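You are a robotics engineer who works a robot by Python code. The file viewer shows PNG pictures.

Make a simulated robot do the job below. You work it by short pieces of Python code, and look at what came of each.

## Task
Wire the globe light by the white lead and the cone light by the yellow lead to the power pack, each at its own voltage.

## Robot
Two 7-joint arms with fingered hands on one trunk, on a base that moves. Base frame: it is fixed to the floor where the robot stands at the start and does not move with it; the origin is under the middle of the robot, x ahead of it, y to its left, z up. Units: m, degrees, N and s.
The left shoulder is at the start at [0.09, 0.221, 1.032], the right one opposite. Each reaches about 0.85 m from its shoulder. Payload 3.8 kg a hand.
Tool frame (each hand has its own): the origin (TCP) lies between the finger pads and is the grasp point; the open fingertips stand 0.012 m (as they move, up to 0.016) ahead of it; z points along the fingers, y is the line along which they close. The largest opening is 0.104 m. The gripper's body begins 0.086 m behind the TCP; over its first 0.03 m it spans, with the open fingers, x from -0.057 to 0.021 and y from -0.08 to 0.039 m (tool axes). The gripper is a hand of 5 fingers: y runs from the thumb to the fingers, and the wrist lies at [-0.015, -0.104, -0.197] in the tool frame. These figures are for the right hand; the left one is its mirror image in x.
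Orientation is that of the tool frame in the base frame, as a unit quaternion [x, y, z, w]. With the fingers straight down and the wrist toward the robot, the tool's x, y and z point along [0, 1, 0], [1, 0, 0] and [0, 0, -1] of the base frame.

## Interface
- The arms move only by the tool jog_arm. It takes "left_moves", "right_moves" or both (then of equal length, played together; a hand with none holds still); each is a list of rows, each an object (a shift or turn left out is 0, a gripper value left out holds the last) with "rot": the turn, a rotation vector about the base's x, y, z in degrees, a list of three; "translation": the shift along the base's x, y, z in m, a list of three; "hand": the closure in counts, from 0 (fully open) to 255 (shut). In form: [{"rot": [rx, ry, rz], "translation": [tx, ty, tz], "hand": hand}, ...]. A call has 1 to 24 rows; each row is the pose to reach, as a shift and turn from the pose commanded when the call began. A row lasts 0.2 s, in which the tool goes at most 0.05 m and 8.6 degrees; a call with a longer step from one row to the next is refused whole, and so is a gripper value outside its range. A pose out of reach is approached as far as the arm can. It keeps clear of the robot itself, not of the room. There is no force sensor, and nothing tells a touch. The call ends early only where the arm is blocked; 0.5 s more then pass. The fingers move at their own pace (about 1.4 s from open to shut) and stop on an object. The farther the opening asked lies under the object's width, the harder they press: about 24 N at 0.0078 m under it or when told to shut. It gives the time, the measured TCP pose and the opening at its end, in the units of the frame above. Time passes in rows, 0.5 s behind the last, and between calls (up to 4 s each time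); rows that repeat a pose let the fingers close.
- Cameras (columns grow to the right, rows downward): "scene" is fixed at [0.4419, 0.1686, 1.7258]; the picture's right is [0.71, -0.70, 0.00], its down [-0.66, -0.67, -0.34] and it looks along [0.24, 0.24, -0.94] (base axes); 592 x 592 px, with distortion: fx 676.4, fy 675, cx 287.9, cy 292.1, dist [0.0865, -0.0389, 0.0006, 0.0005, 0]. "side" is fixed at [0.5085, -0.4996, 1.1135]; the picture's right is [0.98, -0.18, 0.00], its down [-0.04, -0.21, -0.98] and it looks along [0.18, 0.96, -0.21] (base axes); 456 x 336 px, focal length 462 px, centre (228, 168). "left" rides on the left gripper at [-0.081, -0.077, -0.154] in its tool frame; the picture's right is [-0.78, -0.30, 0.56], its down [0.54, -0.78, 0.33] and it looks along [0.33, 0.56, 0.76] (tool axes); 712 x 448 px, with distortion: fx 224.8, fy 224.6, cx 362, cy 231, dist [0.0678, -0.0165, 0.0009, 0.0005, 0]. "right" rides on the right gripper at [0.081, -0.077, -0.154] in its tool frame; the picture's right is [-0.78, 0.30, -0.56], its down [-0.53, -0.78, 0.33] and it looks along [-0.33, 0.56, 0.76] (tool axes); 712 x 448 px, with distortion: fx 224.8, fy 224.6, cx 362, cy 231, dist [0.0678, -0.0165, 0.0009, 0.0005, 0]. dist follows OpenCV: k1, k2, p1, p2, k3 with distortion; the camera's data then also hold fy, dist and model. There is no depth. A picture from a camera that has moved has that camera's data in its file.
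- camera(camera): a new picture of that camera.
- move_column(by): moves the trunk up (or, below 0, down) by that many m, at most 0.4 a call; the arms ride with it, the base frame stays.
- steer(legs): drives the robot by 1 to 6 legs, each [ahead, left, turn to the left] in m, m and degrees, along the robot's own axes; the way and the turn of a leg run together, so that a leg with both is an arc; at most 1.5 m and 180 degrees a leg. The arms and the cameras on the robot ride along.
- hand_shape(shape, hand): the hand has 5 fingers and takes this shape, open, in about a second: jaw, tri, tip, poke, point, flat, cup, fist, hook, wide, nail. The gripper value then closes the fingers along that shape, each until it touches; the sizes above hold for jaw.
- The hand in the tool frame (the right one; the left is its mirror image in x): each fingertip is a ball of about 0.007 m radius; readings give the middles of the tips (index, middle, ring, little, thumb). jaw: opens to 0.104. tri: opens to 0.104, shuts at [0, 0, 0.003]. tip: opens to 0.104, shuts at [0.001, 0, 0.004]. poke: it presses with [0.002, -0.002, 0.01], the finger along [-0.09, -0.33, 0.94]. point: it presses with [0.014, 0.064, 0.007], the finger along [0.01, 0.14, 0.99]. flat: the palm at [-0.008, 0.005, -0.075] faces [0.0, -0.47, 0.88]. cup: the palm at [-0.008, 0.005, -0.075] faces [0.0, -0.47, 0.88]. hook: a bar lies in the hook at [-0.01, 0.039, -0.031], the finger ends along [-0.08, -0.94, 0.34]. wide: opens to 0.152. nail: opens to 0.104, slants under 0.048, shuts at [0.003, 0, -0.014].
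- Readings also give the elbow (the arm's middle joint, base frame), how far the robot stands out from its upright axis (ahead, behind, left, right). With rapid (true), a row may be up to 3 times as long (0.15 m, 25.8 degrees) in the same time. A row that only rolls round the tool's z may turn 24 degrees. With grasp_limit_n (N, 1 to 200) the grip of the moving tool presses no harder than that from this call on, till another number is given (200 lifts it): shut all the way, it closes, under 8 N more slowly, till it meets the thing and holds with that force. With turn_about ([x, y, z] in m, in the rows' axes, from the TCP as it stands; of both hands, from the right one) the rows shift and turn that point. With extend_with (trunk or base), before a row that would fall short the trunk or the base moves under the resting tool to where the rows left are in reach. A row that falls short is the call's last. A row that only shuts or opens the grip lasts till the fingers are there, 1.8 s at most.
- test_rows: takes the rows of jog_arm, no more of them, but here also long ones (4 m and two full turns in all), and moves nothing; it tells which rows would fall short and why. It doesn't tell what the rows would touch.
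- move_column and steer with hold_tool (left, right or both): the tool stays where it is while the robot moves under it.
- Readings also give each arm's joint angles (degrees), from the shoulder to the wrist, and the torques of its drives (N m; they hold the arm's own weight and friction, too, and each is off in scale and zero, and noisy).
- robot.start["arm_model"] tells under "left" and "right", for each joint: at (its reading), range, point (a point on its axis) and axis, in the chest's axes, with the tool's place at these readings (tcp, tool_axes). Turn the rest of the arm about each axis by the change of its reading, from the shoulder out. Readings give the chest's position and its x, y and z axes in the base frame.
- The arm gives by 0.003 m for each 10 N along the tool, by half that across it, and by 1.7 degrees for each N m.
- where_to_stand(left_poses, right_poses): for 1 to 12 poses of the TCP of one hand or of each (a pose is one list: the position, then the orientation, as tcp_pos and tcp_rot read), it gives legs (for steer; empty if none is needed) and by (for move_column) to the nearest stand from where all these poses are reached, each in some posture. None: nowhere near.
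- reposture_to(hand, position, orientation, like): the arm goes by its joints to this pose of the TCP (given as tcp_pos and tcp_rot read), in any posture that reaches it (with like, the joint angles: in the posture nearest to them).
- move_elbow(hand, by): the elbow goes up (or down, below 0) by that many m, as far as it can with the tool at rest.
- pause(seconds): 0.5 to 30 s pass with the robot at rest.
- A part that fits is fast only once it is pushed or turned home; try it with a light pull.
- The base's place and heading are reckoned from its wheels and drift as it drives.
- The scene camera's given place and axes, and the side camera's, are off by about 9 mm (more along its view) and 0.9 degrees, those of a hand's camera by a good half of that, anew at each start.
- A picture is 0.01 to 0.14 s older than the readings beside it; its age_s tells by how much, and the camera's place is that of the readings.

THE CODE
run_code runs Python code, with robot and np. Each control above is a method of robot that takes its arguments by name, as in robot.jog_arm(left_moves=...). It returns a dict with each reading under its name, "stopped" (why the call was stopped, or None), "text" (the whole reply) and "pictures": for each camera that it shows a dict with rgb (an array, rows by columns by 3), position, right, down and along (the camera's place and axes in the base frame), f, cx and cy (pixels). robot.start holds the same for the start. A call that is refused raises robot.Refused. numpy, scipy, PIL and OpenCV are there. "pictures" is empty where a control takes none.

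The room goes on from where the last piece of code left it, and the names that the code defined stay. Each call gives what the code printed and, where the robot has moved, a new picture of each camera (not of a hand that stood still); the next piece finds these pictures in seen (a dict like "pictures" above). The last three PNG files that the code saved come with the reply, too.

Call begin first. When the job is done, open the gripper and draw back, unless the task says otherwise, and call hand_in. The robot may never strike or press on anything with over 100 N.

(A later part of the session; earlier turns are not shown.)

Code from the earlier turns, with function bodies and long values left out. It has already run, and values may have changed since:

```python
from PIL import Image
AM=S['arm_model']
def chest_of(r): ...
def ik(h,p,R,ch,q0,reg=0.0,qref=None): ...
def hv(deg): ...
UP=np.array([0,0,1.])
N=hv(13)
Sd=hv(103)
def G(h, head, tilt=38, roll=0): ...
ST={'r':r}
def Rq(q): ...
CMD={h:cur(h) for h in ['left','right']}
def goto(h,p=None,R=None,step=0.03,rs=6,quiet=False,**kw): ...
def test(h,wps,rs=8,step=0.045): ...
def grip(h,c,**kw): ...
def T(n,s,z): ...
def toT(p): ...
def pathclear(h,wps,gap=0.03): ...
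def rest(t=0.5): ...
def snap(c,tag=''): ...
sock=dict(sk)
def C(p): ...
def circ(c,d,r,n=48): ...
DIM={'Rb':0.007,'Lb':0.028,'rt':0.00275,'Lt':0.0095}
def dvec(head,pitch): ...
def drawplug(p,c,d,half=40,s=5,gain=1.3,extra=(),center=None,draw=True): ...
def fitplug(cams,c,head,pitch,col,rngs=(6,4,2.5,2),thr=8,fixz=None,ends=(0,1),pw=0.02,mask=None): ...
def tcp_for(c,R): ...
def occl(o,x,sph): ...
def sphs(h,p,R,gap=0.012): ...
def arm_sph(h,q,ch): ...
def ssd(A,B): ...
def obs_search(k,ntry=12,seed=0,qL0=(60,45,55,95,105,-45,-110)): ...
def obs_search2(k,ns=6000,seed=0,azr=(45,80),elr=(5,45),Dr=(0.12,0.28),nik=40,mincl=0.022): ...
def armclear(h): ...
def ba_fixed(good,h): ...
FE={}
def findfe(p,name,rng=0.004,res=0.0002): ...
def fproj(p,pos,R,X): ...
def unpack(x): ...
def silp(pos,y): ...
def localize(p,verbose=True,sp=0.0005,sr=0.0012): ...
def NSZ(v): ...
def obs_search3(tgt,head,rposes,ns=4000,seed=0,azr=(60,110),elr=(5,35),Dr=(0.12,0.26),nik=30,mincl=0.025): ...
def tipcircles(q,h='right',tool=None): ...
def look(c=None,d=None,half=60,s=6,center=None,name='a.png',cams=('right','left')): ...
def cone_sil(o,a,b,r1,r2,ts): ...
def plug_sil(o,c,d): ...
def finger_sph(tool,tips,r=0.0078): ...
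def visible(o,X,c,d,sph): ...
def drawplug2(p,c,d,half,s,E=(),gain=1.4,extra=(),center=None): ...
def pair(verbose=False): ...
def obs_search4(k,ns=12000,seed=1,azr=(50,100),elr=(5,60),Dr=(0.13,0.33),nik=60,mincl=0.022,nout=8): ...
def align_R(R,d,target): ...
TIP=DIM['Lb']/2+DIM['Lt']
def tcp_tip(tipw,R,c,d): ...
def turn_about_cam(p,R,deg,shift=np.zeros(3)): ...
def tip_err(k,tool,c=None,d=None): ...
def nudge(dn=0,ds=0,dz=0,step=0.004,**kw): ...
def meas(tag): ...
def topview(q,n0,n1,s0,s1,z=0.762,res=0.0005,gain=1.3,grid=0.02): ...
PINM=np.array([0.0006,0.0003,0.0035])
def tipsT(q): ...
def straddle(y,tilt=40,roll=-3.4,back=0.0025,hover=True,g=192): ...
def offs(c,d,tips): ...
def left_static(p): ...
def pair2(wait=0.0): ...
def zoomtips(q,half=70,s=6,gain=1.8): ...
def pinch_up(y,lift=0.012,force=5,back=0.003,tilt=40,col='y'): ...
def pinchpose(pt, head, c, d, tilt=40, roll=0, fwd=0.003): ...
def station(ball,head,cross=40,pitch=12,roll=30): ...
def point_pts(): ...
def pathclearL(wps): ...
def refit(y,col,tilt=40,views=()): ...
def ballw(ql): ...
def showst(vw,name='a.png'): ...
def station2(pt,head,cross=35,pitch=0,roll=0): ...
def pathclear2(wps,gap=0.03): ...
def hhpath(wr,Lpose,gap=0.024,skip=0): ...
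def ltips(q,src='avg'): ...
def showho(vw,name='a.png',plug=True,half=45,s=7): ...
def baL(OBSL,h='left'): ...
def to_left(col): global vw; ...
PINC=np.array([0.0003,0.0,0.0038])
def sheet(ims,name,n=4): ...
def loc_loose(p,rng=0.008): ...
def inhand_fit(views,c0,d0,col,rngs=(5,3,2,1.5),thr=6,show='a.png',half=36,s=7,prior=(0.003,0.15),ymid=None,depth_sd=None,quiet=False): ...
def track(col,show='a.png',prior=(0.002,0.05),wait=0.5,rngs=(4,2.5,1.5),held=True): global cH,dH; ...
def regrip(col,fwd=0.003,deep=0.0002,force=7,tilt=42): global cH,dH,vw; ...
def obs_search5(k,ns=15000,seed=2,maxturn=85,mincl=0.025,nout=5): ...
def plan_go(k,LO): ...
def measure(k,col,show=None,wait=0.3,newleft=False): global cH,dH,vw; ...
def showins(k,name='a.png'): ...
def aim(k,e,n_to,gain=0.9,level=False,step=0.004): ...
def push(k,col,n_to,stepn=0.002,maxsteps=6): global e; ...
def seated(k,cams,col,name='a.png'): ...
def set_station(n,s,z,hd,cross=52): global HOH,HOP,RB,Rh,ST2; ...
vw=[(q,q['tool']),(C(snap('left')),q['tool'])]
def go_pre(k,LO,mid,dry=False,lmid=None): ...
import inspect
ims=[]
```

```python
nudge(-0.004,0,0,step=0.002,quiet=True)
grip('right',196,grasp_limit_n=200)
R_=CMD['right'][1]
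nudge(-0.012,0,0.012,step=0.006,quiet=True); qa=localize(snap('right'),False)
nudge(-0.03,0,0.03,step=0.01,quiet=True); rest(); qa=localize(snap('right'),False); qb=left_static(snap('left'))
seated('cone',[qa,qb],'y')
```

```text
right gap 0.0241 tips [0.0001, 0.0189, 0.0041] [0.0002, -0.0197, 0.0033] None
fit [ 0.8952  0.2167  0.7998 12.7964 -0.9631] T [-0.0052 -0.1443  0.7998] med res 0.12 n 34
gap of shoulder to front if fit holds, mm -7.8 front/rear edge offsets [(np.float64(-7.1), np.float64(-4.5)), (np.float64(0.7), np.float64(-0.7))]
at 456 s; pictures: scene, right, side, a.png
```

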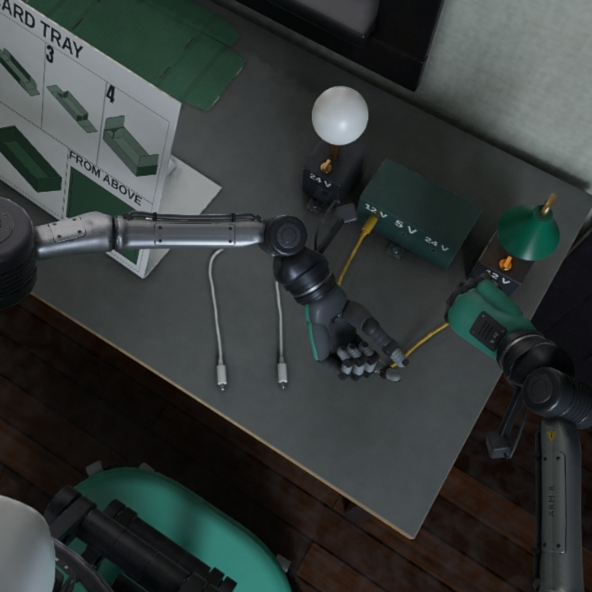

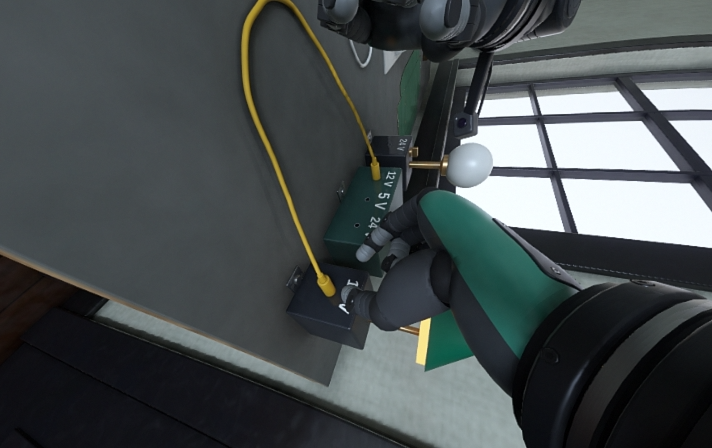

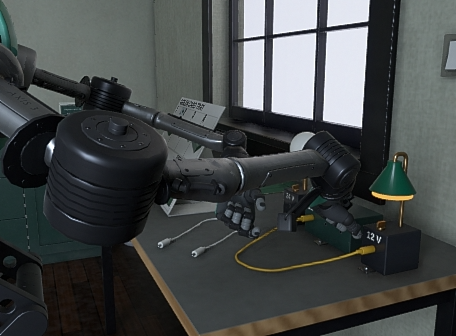

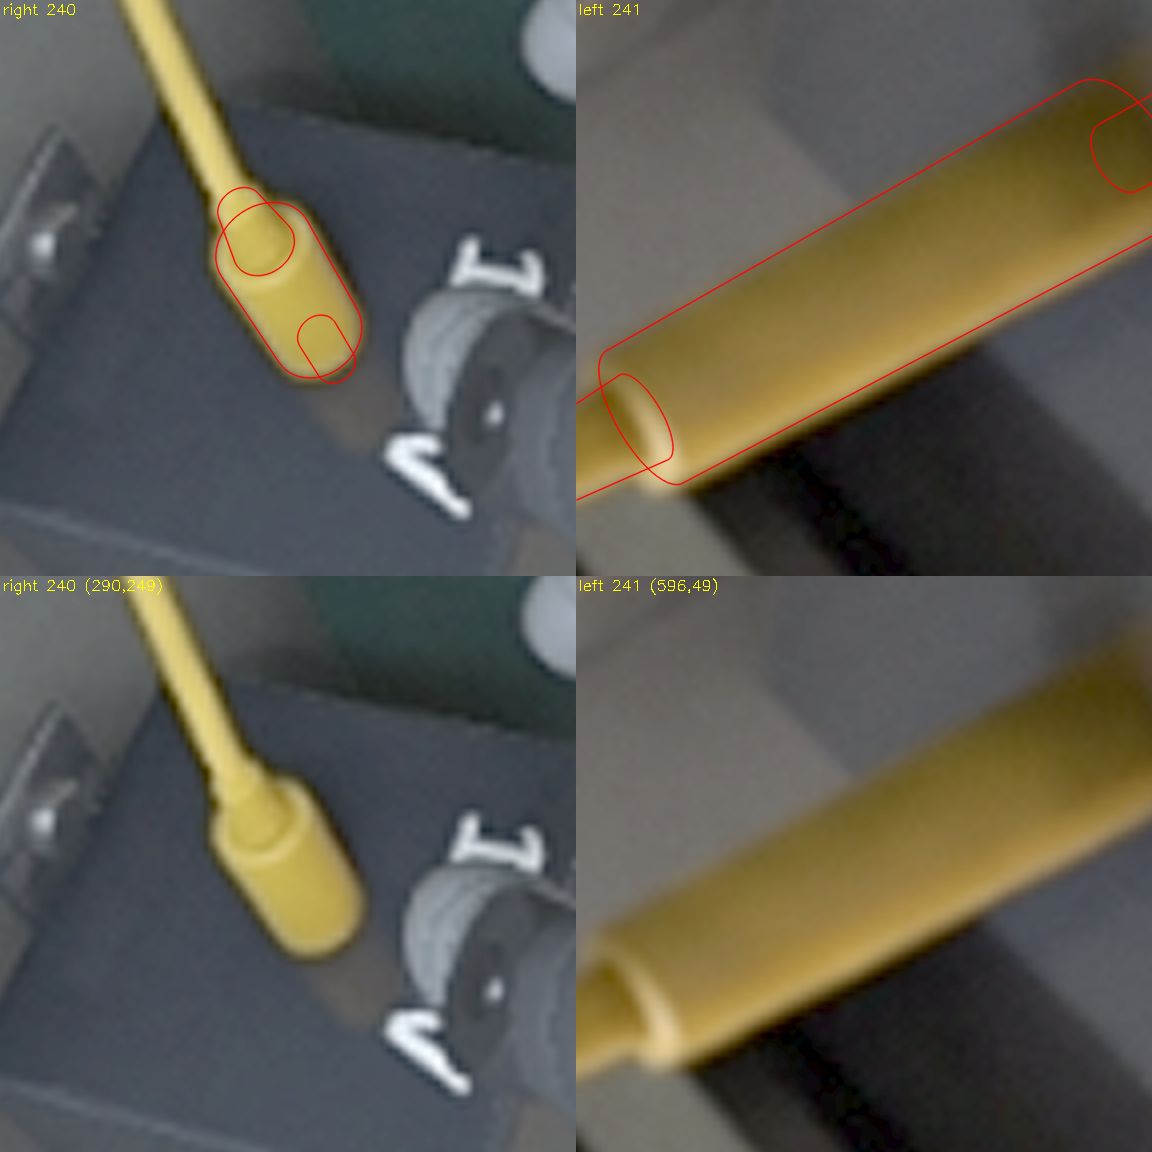

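```python
print(PINM,PINC,DIM,TIP)
for h in CMD: print(h,toT(CMD[h][0]),np.round(CMD[h][1],2).tolist())
r=ST['r']
for k in r:
    if k not in('text','pictures'): print(k,r[k])
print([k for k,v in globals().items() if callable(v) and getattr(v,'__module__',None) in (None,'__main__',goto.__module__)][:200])
print({k:(toT(v[0]),) for k,v in FE.items()})
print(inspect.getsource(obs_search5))
```

```text
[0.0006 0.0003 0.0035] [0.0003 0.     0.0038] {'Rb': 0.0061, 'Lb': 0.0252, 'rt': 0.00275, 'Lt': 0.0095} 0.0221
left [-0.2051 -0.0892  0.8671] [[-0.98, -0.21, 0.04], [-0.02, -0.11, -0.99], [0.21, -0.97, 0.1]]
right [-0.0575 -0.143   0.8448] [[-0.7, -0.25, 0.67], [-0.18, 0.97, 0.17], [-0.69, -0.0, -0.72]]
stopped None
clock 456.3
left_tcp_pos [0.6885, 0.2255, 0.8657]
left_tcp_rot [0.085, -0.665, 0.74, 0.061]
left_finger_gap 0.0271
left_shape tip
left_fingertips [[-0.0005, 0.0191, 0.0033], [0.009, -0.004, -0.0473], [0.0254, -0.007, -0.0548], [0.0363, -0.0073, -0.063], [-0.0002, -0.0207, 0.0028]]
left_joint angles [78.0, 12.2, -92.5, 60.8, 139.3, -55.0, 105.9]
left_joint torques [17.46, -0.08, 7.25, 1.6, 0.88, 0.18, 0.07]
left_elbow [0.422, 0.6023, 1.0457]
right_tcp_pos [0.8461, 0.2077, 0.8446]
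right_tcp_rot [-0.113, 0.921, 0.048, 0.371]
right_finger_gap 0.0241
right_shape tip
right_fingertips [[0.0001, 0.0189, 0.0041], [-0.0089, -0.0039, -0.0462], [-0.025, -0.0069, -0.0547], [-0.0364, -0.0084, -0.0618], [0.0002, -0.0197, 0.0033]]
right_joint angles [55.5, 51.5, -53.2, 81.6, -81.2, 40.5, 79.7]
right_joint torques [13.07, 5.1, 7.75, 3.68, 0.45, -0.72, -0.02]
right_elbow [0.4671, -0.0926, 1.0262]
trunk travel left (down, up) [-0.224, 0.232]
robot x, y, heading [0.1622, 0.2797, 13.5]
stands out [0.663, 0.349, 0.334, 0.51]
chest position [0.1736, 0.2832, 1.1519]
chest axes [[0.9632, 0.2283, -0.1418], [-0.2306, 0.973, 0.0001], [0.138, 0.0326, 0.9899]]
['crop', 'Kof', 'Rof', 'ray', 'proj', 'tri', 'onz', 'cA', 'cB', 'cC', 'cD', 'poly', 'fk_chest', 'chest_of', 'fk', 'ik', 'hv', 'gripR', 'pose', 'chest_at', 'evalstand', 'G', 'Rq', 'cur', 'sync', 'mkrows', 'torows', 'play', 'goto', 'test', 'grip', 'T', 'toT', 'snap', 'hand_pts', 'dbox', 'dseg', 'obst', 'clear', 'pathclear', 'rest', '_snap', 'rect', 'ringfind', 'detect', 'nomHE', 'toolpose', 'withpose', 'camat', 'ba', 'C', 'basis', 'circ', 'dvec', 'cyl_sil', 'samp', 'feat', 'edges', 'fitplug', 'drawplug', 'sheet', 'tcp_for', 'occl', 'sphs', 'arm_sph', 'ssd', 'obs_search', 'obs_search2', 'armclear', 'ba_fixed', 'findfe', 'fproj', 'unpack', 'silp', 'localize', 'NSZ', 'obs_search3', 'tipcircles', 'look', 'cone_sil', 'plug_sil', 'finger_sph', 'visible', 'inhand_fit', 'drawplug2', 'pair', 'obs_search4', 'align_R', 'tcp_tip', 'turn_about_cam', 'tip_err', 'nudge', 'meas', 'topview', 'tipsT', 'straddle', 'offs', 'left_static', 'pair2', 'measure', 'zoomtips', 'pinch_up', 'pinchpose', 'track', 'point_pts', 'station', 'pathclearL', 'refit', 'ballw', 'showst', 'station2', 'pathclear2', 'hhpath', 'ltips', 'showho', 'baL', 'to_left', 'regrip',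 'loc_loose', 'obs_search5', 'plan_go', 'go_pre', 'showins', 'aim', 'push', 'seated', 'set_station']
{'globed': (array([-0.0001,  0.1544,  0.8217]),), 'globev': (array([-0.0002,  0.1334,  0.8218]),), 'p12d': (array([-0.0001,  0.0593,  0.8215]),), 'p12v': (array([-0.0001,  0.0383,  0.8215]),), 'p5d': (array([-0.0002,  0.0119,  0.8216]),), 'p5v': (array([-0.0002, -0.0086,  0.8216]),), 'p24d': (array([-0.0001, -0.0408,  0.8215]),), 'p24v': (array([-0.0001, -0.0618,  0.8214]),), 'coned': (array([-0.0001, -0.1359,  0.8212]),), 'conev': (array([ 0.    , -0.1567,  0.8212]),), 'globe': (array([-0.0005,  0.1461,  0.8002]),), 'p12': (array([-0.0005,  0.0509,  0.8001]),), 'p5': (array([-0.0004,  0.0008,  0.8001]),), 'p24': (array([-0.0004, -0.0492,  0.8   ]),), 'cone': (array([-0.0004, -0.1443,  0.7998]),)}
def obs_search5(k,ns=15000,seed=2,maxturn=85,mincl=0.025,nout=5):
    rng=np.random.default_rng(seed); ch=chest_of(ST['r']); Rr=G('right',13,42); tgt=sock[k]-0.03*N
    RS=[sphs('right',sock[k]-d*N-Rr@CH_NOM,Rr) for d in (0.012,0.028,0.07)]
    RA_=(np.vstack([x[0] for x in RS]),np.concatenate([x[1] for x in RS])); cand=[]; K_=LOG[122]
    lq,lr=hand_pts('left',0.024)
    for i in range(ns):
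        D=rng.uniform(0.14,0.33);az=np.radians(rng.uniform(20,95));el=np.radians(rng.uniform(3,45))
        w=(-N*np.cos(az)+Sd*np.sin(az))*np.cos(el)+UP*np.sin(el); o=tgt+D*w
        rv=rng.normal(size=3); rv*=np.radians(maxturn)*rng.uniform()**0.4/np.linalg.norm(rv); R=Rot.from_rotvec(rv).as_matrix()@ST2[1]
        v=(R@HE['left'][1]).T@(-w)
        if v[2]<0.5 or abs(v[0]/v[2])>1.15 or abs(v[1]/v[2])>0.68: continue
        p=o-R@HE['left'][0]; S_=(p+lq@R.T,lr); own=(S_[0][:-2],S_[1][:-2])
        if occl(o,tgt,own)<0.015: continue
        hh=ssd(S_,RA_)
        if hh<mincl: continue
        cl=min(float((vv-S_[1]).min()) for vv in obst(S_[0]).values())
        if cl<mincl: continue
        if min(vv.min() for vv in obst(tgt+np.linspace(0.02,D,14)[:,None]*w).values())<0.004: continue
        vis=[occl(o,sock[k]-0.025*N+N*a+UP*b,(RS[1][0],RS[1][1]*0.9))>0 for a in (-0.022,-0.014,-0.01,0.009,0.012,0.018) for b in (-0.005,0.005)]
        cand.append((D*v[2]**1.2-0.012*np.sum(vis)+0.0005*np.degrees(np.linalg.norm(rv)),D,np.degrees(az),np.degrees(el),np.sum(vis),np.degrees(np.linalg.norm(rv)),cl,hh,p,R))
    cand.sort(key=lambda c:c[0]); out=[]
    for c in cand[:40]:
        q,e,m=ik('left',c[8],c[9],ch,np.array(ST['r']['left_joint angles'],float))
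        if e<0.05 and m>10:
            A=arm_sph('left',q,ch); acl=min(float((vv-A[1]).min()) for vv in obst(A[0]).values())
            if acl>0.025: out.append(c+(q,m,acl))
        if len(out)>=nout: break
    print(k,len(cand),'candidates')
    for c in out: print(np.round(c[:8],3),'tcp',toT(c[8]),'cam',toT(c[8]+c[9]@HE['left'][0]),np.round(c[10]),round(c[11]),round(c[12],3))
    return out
at 456 s; pictures: none, as the robot has not moved
```

```python
ch=chest_of(ST['r'])
def bestik(h,p,R,seeds):
    o=[ik(h,p,R,ch,np.array(s,float)) for s in seeds]; o.sort(key=lambda x:(x[1]>0.05,-x[2])); return o[0]
ql=np.array(ST['r']['left_joint angles'],float); qr=np.array(ST['r']['right_joint angles'],float)
print(AM['left']['range'])
def Dn(yh): 
    y=hv(yh); z=-UP; return np.stack([np.cross(y,z),y,z],1)
for (n,s) in [(-0.27,0.045),(-0.2,0.1),(-0.13,0.19),(-0.30,0.2)]:
    row=[]
    for yh in range(-80,181,20):
        q,e_,m=bestik('left',T(n,s,0.785),Dn(yh),[ql,[30,30,-30,90,0,0,0],[60,60,-60,80,-90,40,40]])
        row.append('%d:%s'%(yh,'%d'%m if e_<0.05 else '-'))
    print('L',n,s,' '.join(row))
for (n,s) in [(-0.27,0.045),(-0.2,0.1),(-0.13,0.19),(-0.13,0.1),(-0.2,0.2),(-0.15,0.0)]:
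    row=[]
    for hd in range(-60,141,15):
        q,e_,m=bestik('right',T(n,s,0.768),G('right',hd,40,-3.4),[qr,[30,30,-30,90,0,0,0]])
        row.append('%d:%s'%(hd,'%d'%m if e_<0.05 else '-'))
    print('R',n,s,' '.join(row))
```

```text
[[-66.0, 170.0], [-23.0, 147.0], [-147.0, 147.0], [2.0, 144.0], [-164.0, 164.0], [-115.0, 115.0], [-172.0, 172.0]]
L -0.27 0.045 -80:49 -60:40 -40:34 -20:31 0:32 20:27 40:21 60:17 80:15 100:12 120:9 140:8 160:11 180:15
L -0.2 0.1 -80:50 -60:53 -40:45 -20:40 0:39 20:35 40:28 60:21 80:18 100:14 120:10 140:7 160:3 180:-
L -0.13 0.19 -80:49 -60:57 -40:60 -20:52 0:49 20:49 40:34 60:26 80:23 100:19 120:13 140:- 160:- 180:-
L -0.3 0.2 -80:35 -60:27 -40:20 -20:15 0:12 20:13 40:17 60:15 80:17 100:14 120:17 140:16 160:17 180:19
R -0.27 0.045 -60:24 -45:29 -30:23 -15:20 0:20 15:23 30:28 45:35 60:44 75:53 90:39 105:28 120:18 135:8
R -0.2 0.1 -60:21 -45:25 -30:31 -15:37 0:36 15:39 30:44 45:53 60:56 75:46 90:32 105:- 120:- 135:-
R -0.13 0.19 -60:3 -45:11 -30:24 -15:25 0:29 15:35 30:41 45:38 60:29 75:- 90:- 105:- 120:- 135:-
R -0.13 0.1 -60:22 -45:30 -30:29 -15:38 0:43 15:50 30:55 45:51 60:43 75:24 90:- 105:- 120:- 135:-
R -0.2 0.2 -60:6 -45:15 -30:25 -15:25 0:32 15:37 30:46 45:45 60:41 75:33 90:18 105:- 120:- 135:-
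R -0.15 0.0 -60:29 -45:36 -30:40 -15:38 0:40 15:45 30:54 45:65 60:49 75:34 90:- 105:- 120:- 135:-
at 456 s; pictures: none, as the robot has not moved
```

```python
RPARK=(T(-0.17,-0.24,0.93),G('right',13,42,0))
print(pathclear('right',[(CMD['right'][0]-0.05*N+0.02*UP,CMD['right'][1]),RPARK])); 
goto('right',CMD['right'][0]-0.05*N+0.02*UP,quiet=True); goto('right',*RPARK)
wl=[(CMD['left'][0]+0.04*UP-0.03*N,CMD['left'][1]),(T(-0.27,0.04,0.87),Dn(-40))]
print(pathclear2(wl)); test('left',wl)
```

```text
{'table': 0.078, 'pack': 0.068, 'gbox': 0.219, 'cbox': 0.057, 'knobs': 0.066, 'globe': 0.239, 'cone': 0.054, 'sign': 0.365}
right at [0.7554 0.0863 0.931 ] err mm [-0.8 -0.2  1. ] deg [-0.08  0.02  0.01] q [45.0, 85.7, -44.3, 106.5, -58.9, 40.1, 76.4] elbow [0.3721, -0.193, 1.1245] gap 0.0241
({'table': 0.046}, 0.089)
every row is in reach
left fingertips at the last pose, as now bent (base frame): [[0.612, 0.324, 0.866], [0.599, 0.346, 0.917], [0.607, 0.361, 0.925], [0.614, 0.37, 0.932], [0.581, 0.35, 0.867]]
at 458 s; pictures: scene, right, side
```

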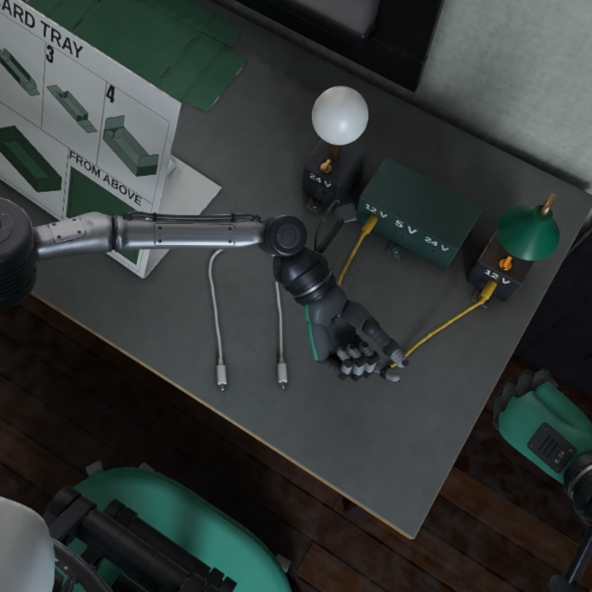

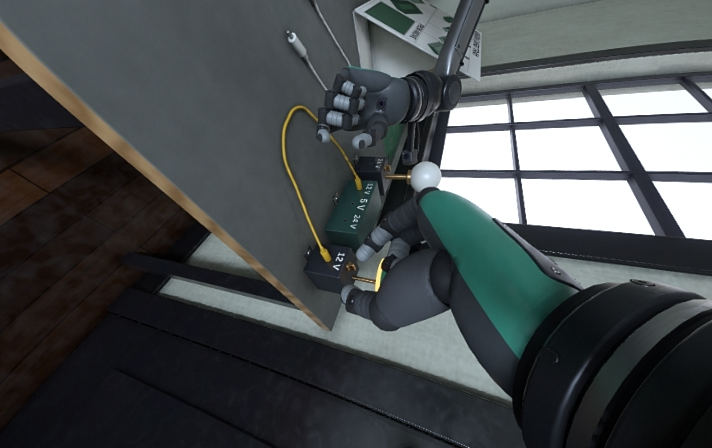

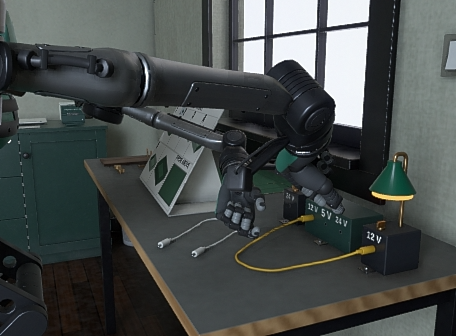

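```python
goto('left',*wl[0],quiet=True); goto('left',*wl[1]); print(armclear('left'))
r=robot.hand_shape(shape='nail',hand='left'); ST['r']=r; print(r['text'][:900])
for c in (150,180,195):
    grip('left',c,grasp_limit_n=200)
rest(); pl=snap('left'); ql_=C(pl)
Image.fromarray(topview(ql_,-0.38,-0.02,-0.12,0.30,res=0.0005)).save('a.png')
```

```text
left at [0.5972 0.3356 0.869 ] err mm [ 1.4 -1.2 -1. ] deg [-0.05  0.1   0.05] q [103.3, 32.3, -108.5, 114.6, 62.5, -43.2, 42.4] elbow [0.3846, 0.6988, 1.1619] gap 0.0271
{}
clock: 466.5
left_tcp_pos: [0.5974, 0.3356, 0.8689]
left_tcp_rot: [0.906, 0.423, -0.001, 0.0]
left_finger_gap: 0.0957
left_shape: nail
left_fingertips: [[-0.0004, 0.0558, 0.003], [0.0094, -0.0028, -0.047], [0.0254, -0.007, -0.0548], [0.0363, -0.0073, -0.063], [0.0003, -0.0587, 0.0021]]
left_joint angles: [103.2, 32.2, -108.5, 114.5, 62.5, -43.2, 42.4]
left_joint torques: [14.69, 1.04, 8.06, 0.11, -0.16, 0.7, 0.15]
left_elbow: [0.3846, 0.6988, 1.1619]
right_tcp_pos: [0.7558, 0.0862, 0.9312]
right_tcp_rot: [-0.106, 0.928, 0.039, 0.356]
right_finger_gap: 0.0241
right_shape: tip
right_fingertips: [[0.0001, 0.0189, 0.0041], [-0.0089, -0.0039, -0.0462], [-0.025, -0.0069, -0.0547], [-0.0364, -0.0084, -0.0618], [0.0002, -0.0197, 0.0033]]
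right_joint angles: [45.1, 85.6, -44.3, 106.5, -59.0, 40.2, 76.6]
right_joint torques: [8.52, 9.42, 8.19, 1.2, 0.45, -0.64, 0.01]
right_elbow: [0.3721, -0.193, 
left gap 0.0415 tips [-0.0013, 0.0274, -0.014] [-0.0007, -0.0291, -0.0142] None
left gap 0.0305 tips [-0.0018, 0.0219, -0.0136] [-0.0018, -0.0227, -0.0152] None
left gap 0.0252 tips [-0.0025, 0.0182, -0.0142] [-0.0024, -0.0196, -0.0152] None
at 471 s; pictures: scene, left, side, a.png
```

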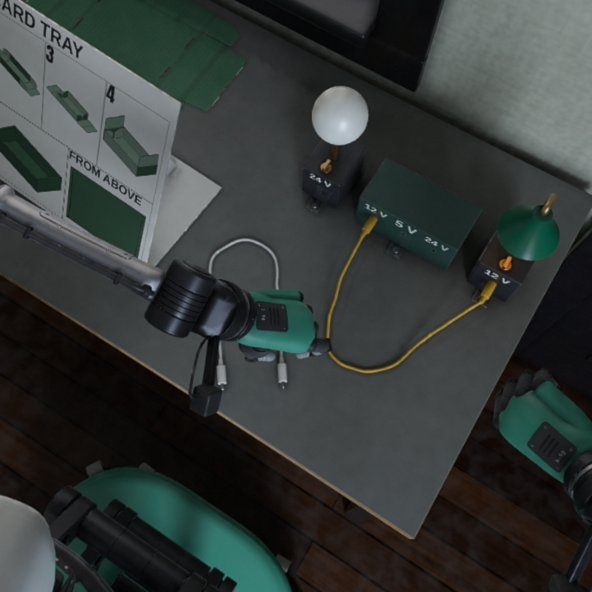

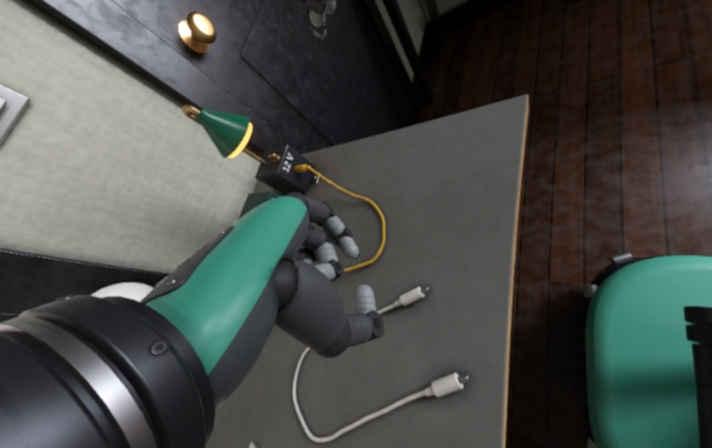

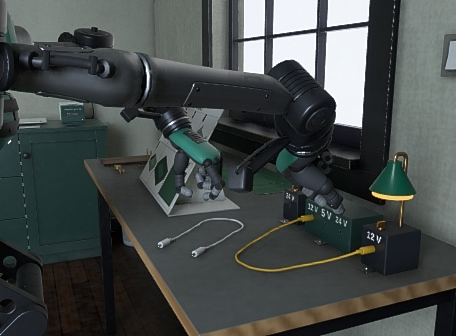

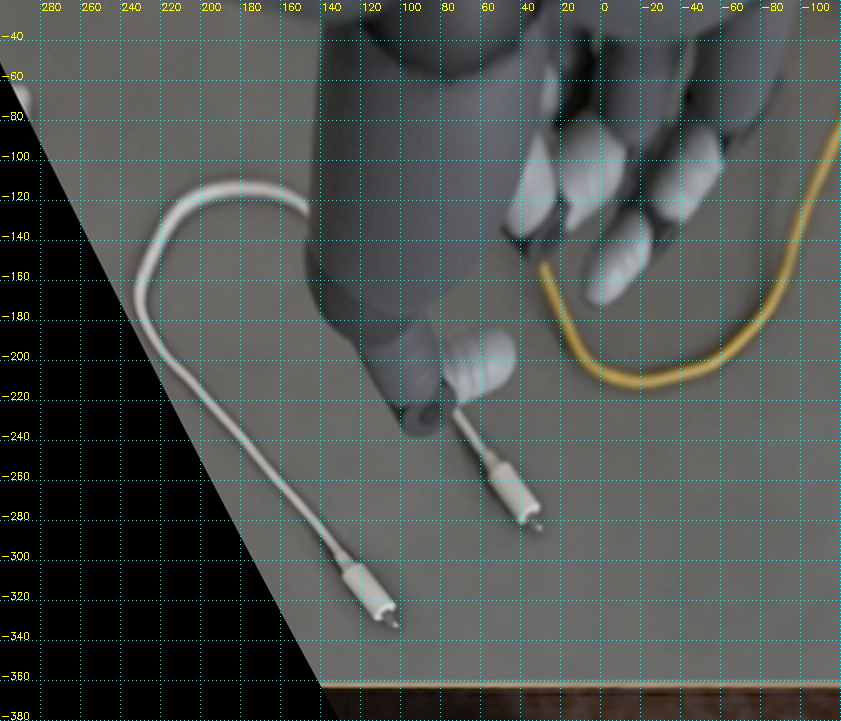

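```python
w2=fitplug([ql_],T(-0.267,0.044,0.7661),229,0,'w',rngs=(6,4,3,2),fixz=0.7661,pw=1)
w1=fitplug([ql_],T(-0.316,0.116,0.7661),233,0,'w',rngs=(6,4,3,2),fixz=0.7661,pw=1)
ims=[drawplug(ql_,w2[:3],dvec(*w2[3:]),30,8),drawplug(ql_,w1[:3],dvec(*w1[3:]),30,8)]
PN=np.array([-0.0025,-0.0007,-0.0147])
R=Dn(w2[3]+90); goto('left',w2[:3]+0.025*UP-R@PN,R,step=0.02); rest()
qh=C(snap('left')); w2=fitplug([qh],w2[:3],w2[3],0,'w',rngs=(5,3,2),fixz=0.7661,pw=1)
ims.append(drawplug(qh,w2[:3],dvec(*w2[3:]),40,6,extra=[circ(x,(x-qh['position'])/np.linalg.norm(x-qh['position']),0.007) for x in ltips(qh)]))
sheet(ims,'a.png',3); print(toT(ltips(qh)), toT(w2[:3]))
```

```text
fit [  0.5971   0.3404   0.7661 229.4209  -0.0304] T [-0.2679  0.0432  0.7661] med res 0.1 n 28
fit [  0.5336   0.3991   0.7661 231.6009  -0.035 ] T [-0.3166  0.1147  0.7661] med res 0.05 n 28
left at [0.601  0.341  0.7753] err mm [ 1.8 -0.9 -1.1] deg [0.06 0.41 0.23] q [92.9, 29.3, -113.4, 106.7, 49.9, -36.2, 45.2] elbow [0.3888, 0.6847, 1.11] gap 0.0253
fit [  0.5965   0.3411   0.7661 228.3931  -0.0225] T [-0.2683  0.044   0.7661] med res 0.21 n 25
[[-0.2535  0.0259  0.7915]
 [-0.2768  0.0569  0.7932]] [-0.2683  0.044   0.7661]
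at 473 s; pictures: scene, left, side, a.png
```

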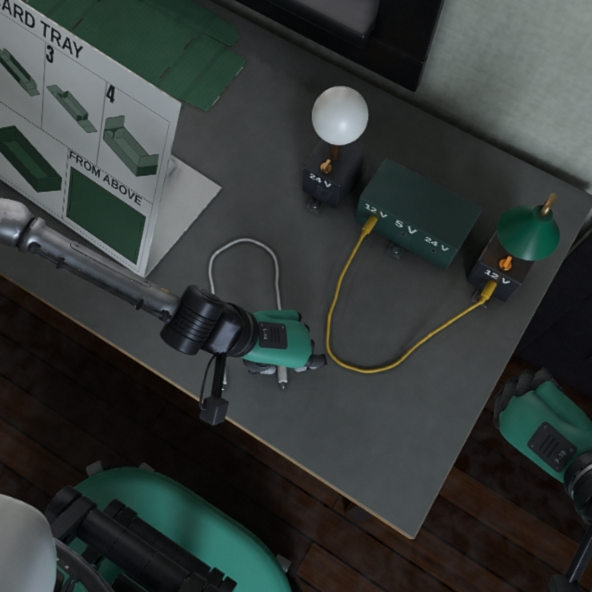

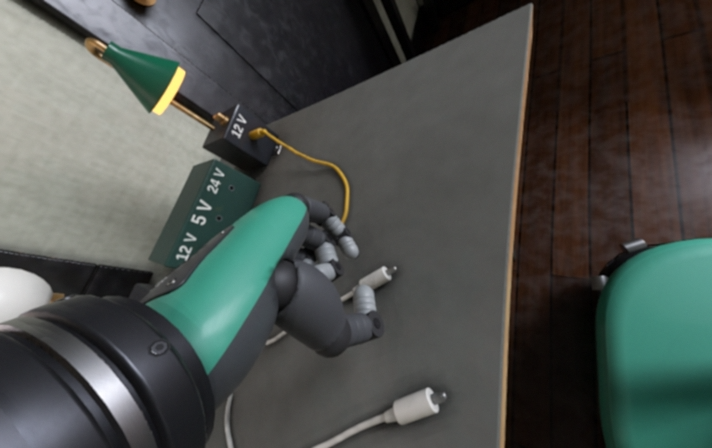

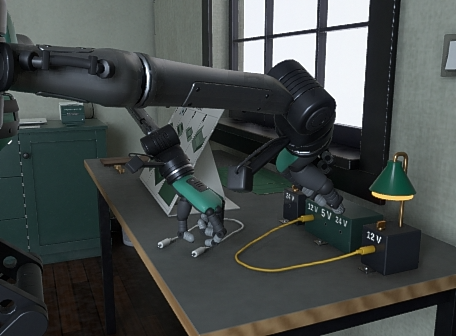

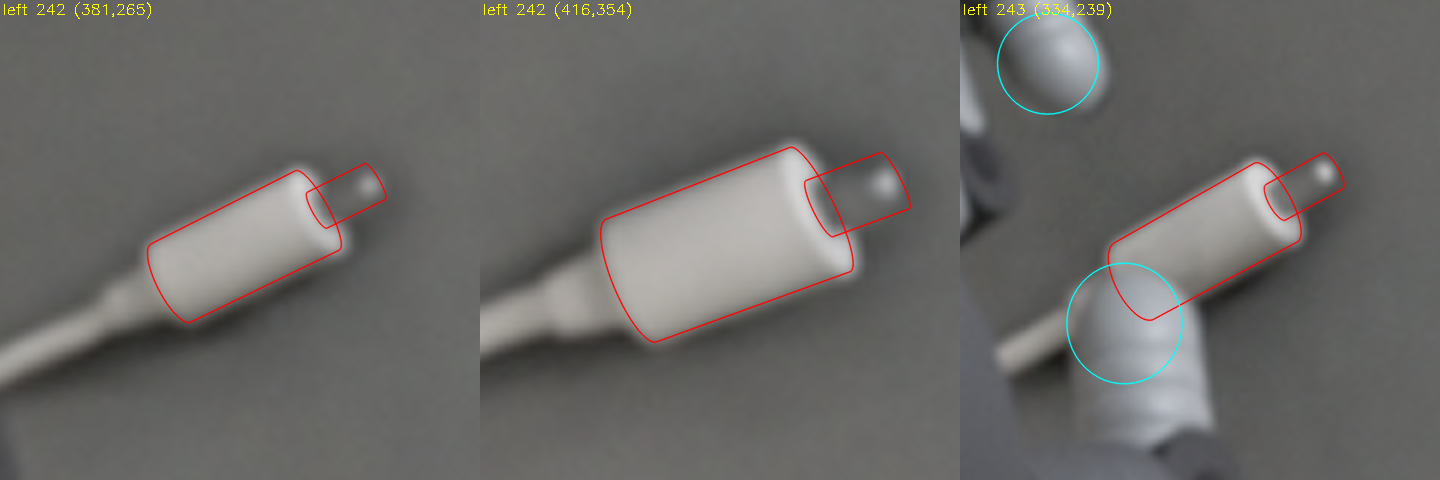

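```python
def lnudge(dn=0,ds=0,dz=0,step=0.004,**kw): return goto('left',CMD['left'][0]+dn*N+ds*Sd+dz*UP,step=step,**kw)
def showl(q,y,half=40,s=7): return drawplug(q,y[:3],dvec(*y[3:]),half,s,extra=[circ(x,(x-q['position'])/np.linalg.norm(x-q['position']),0.007) for x in ltips(q)])
m=ltips(qh).mean(0); d=w2[:3]-m; d[2]=0.774-m[2]
goto('left',CMD['left'][0]+d,step=0.008,quiet=True); rest(); q=C(snap('left')); ims=[showl(q,w2)]
m=ltips(q).mean(0); print(toT(ltips(q)),np.round(NSZ(w2[:3]-m)*1000,1),ST['r']['left_joint torques'])
for i in range(3):
    lnudge(0,0,-0.003,step=0.003,quiet=True); rest(); q=C(snap('left')); ims.append(showl(q,w2))
    print(toT(ltips(q)),'cmd z',CMD['left'][0][2].round(4),ST['r']['left_tcp_pos'],q['left_tips'][[0,4]].tolist(),ST['r']['left_joint torques'])
sheet(ims,'a.png',2)
```

```text
[[-0.2573  0.0287  0.774 ]
 [-0.2805  0.0597  0.7756]] [ 0.6 -0.2 -8.7] [14.77, 1.16, 7.95, 1.51, -0.13, 0.68, 0.16]
[[-0.2579  0.0272  0.7712]
 [-0.2812  0.0583  0.7729]] cmd z 0.7551 [0.5973, 0.3421, 0.7554] [[-0.0023, 0.0192, -0.0137], [-0.0024, -0.0196, -0.0152]] [14.85, 1.17, 7.82, 1.73, -0.19, 0.7, 0.15]
[[-0.2579  0.0281  0.7696]
 [-0.2811  0.0592  0.771 ]] cmd z 0.7521 [0.5975, 0.343, 0.7537] [[-0.0023, 0.0192, -0.0137], [-0.0024, -0.0196, -0.0152]] [12.87, 1.44, 5.67, 1.54, 0.02, 0.32, 0.1]
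[[-0.2581  0.028   0.7681]
 [-0.2813  0.0586  0.7694]] cmd z 0.7491 [0.5969, 0.3427, 0.7519] [[-0.002, 0.0188, -0.0137], [-0.0024, -0.0196, -0.0152]] [11.16, 2.09, 4.06, 0.92, 0.2, -0.28, 0.01]
at 478 s; pictures: scene, left, side, a.png
```

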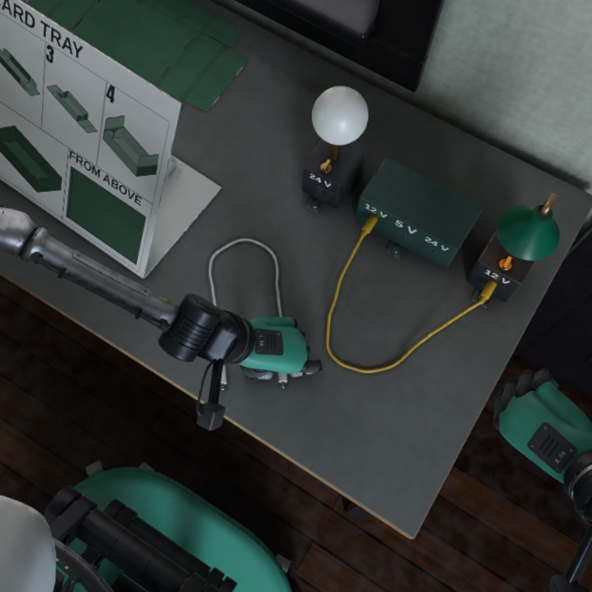

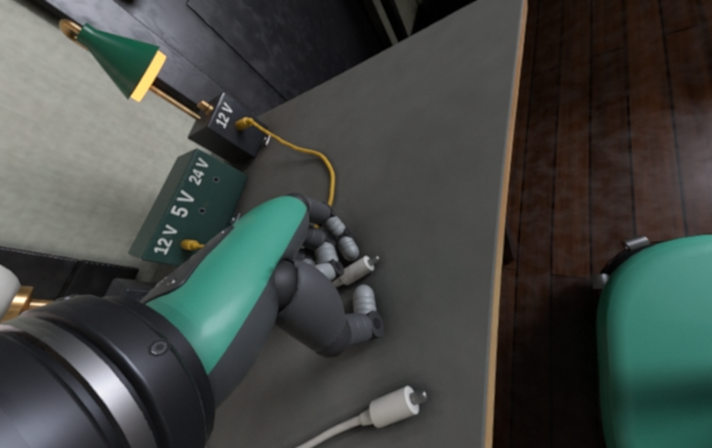

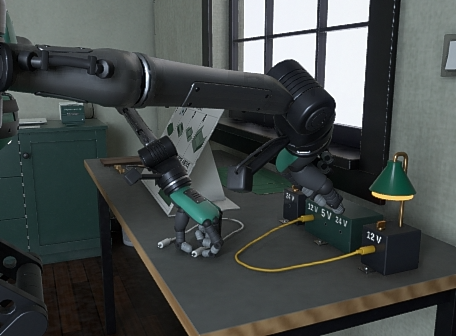

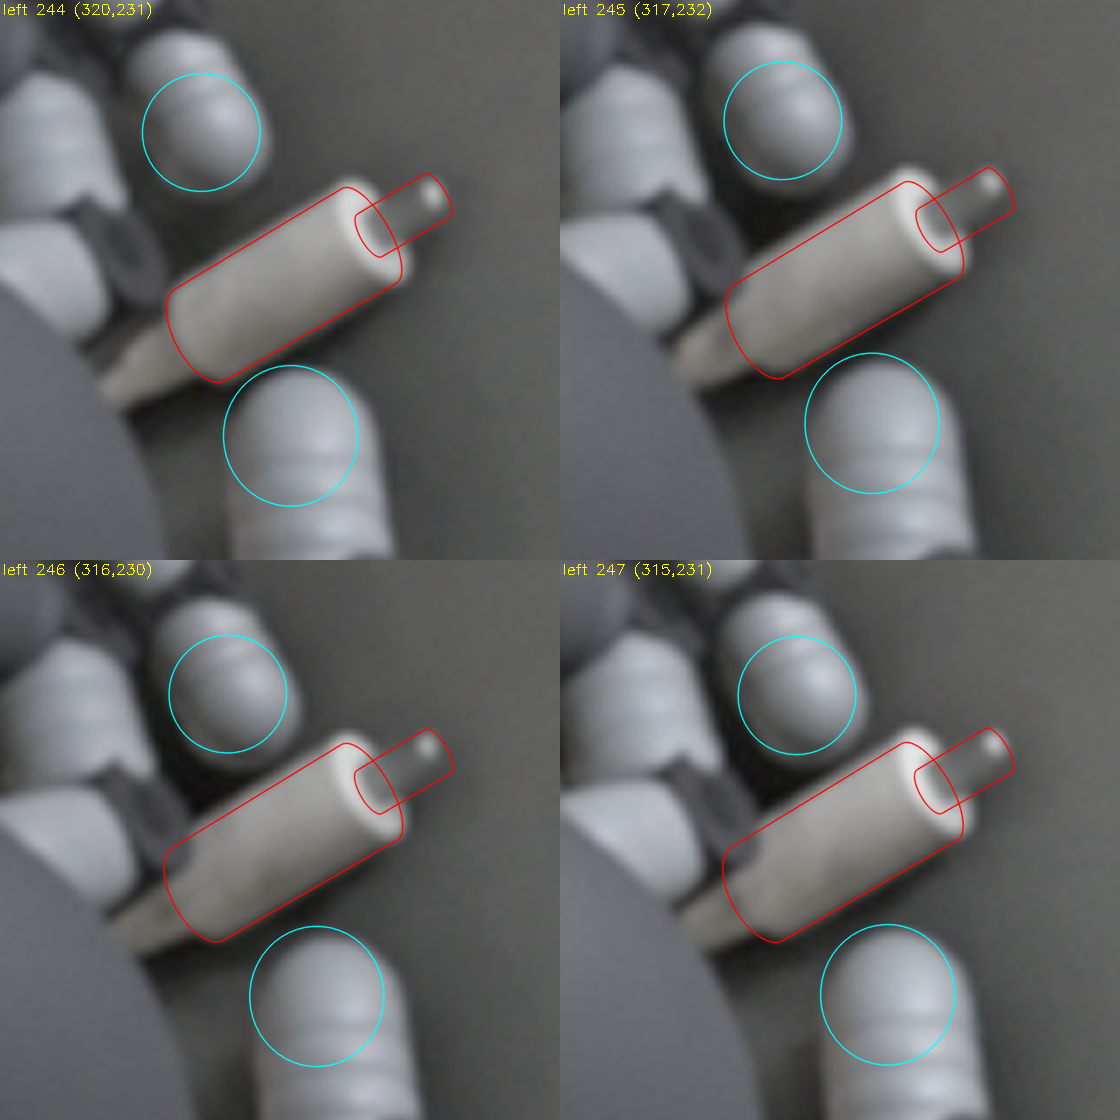

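```python
grip('left',255,grasp_limit_n=5); q=C(snap('left')); ims=[showl(q,w2)]; print(q['left_tips'][[0,4]])
lnudge(0,0,0.016,step=0.008,quiet=True); rest(); q=C(snap('left')); y_=w2.copy(); y_[:3]=ltips(q).mean(0)-0.003*UP; ims.append(showl(q,y_)); print(q['left_tips'][[0,4]],toT(ltips(q)))
sheet(ims,'a.png',2)
```

```text
left gap 0.0163 tips [-0.0029, 0.0138, -0.0142] [-0.0017, -0.0143, -0.0151] None
[[-0.0029  0.0138 -0.0142]
 [-0.0017 -0.0143 -0.0151]]
[[-0.0043  0.0098 -0.0144]
 [-0.0032 -0.0127 -0.0142]] [[-0.2645  0.0348  0.7807]
 [-0.277   0.0535  0.7806]]
at 481 s; pictures: scene, left, side, a.png
```

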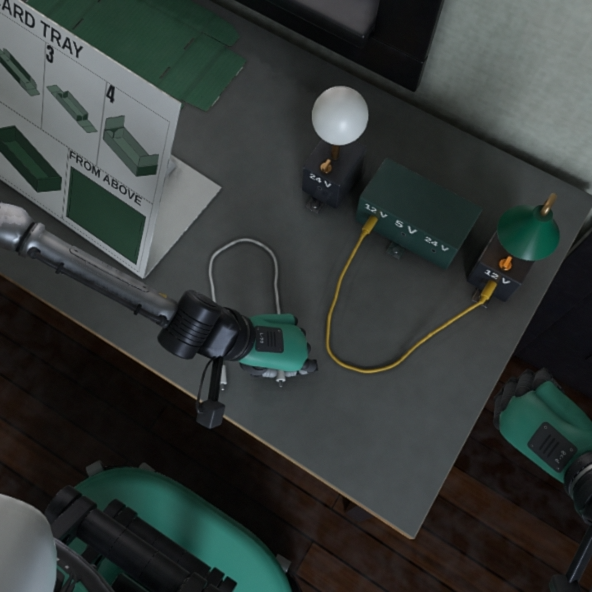

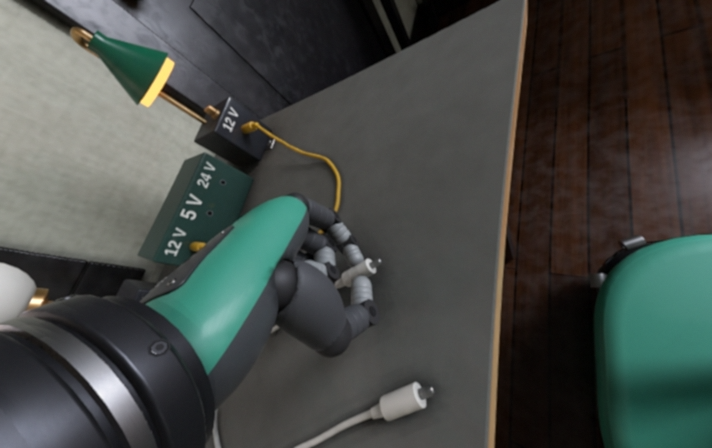

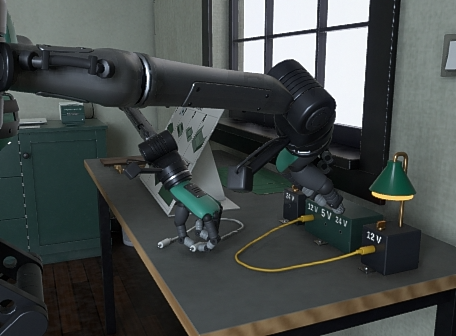

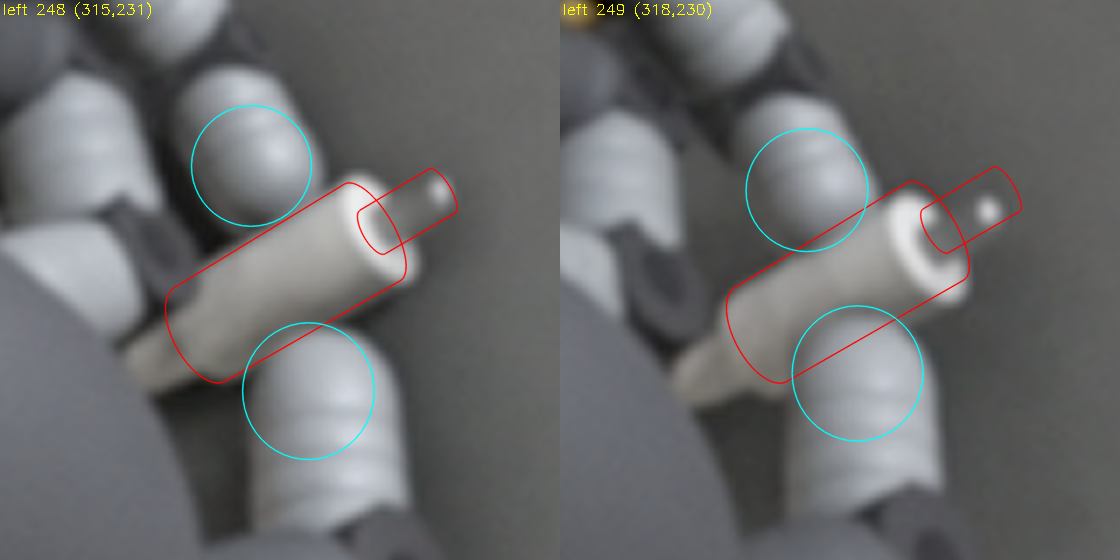

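```python
def lpose(n,s,z,head): 
    R=Dn(head+90); return T(n,s,z)-R@PN,R
def lmove(n,s,z,head,rs=5,step=0.015):
    p,R=lpose(n,s,z,head); cl=pathclear('left',[(p,R)],0.012); print({k:v for k,v in cl.items() if v<0.06})
    return goto('left',p,R,step=step,rs=rs)
def overview(name='a.png'):
    sc=snap('scene'); sd_=snap('side'); 
    a=topview(sc,-0.39,0.02,-0.16,0.32,res=0.0006,grid=0.05)
    Image.fromarray(a).save(name)
lmove(-0.215,0.07,0.783,278); rest(1.0)
overview()
```

```text
{'table': -0.006}
left at [0.6439 0.3804 0.7671] err mm [ 1.  -0.6 -1.2] deg [-0.09  0.08 -0.05] q [82.1, 24.7, -102.8, 102.0, 32.4, -69.4, 88.6] elbow [0.397, 0.6601, 1.0627] gap 0.0086
at 484 s; pictures: scene, left, side, a.png
```

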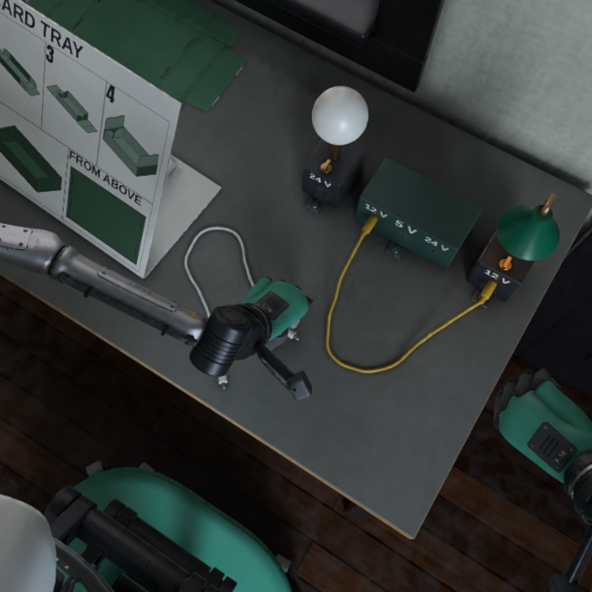

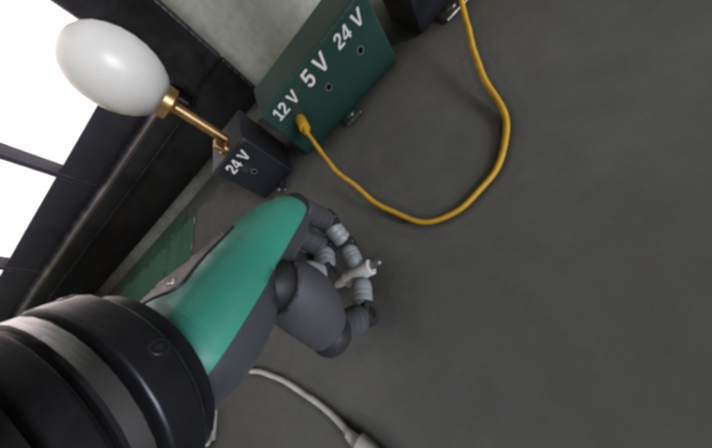

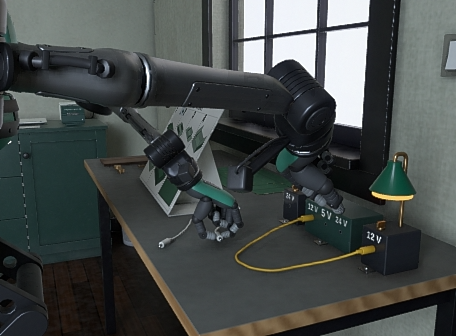

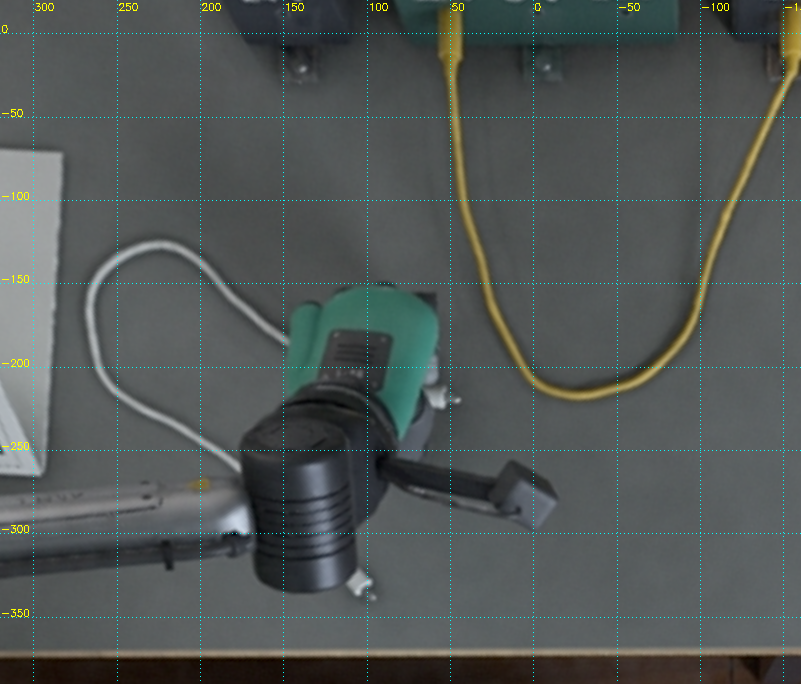

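```python
lmove(-0.145,0.085,0.786,325); rest(1.0)
overview(); q=C(snap('left')); y_=np.r_[ltips(q).mean(0),325,0]; Image.fromarray(showl(q,y_)).save('b.png'); print(q['left_tips'][[0,4]])
```

```text
{'table': -0.003}
left at [0.7064 0.4125 0.7714] err mm [0.6 1.7 0.1] deg [0.   0.   0.09] q [78.0, 7.3, -93.8, 72.8, 38.0, -92.2, 112.8] elbow [0.427, 0.58, 1.0452] gap 0.0083
[[-0.0035  0.0095 -0.0138]
 [-0.0022 -0.0133 -0.0151]]
at 487 s; pictures: scene, left, side, a.png, b.png
```

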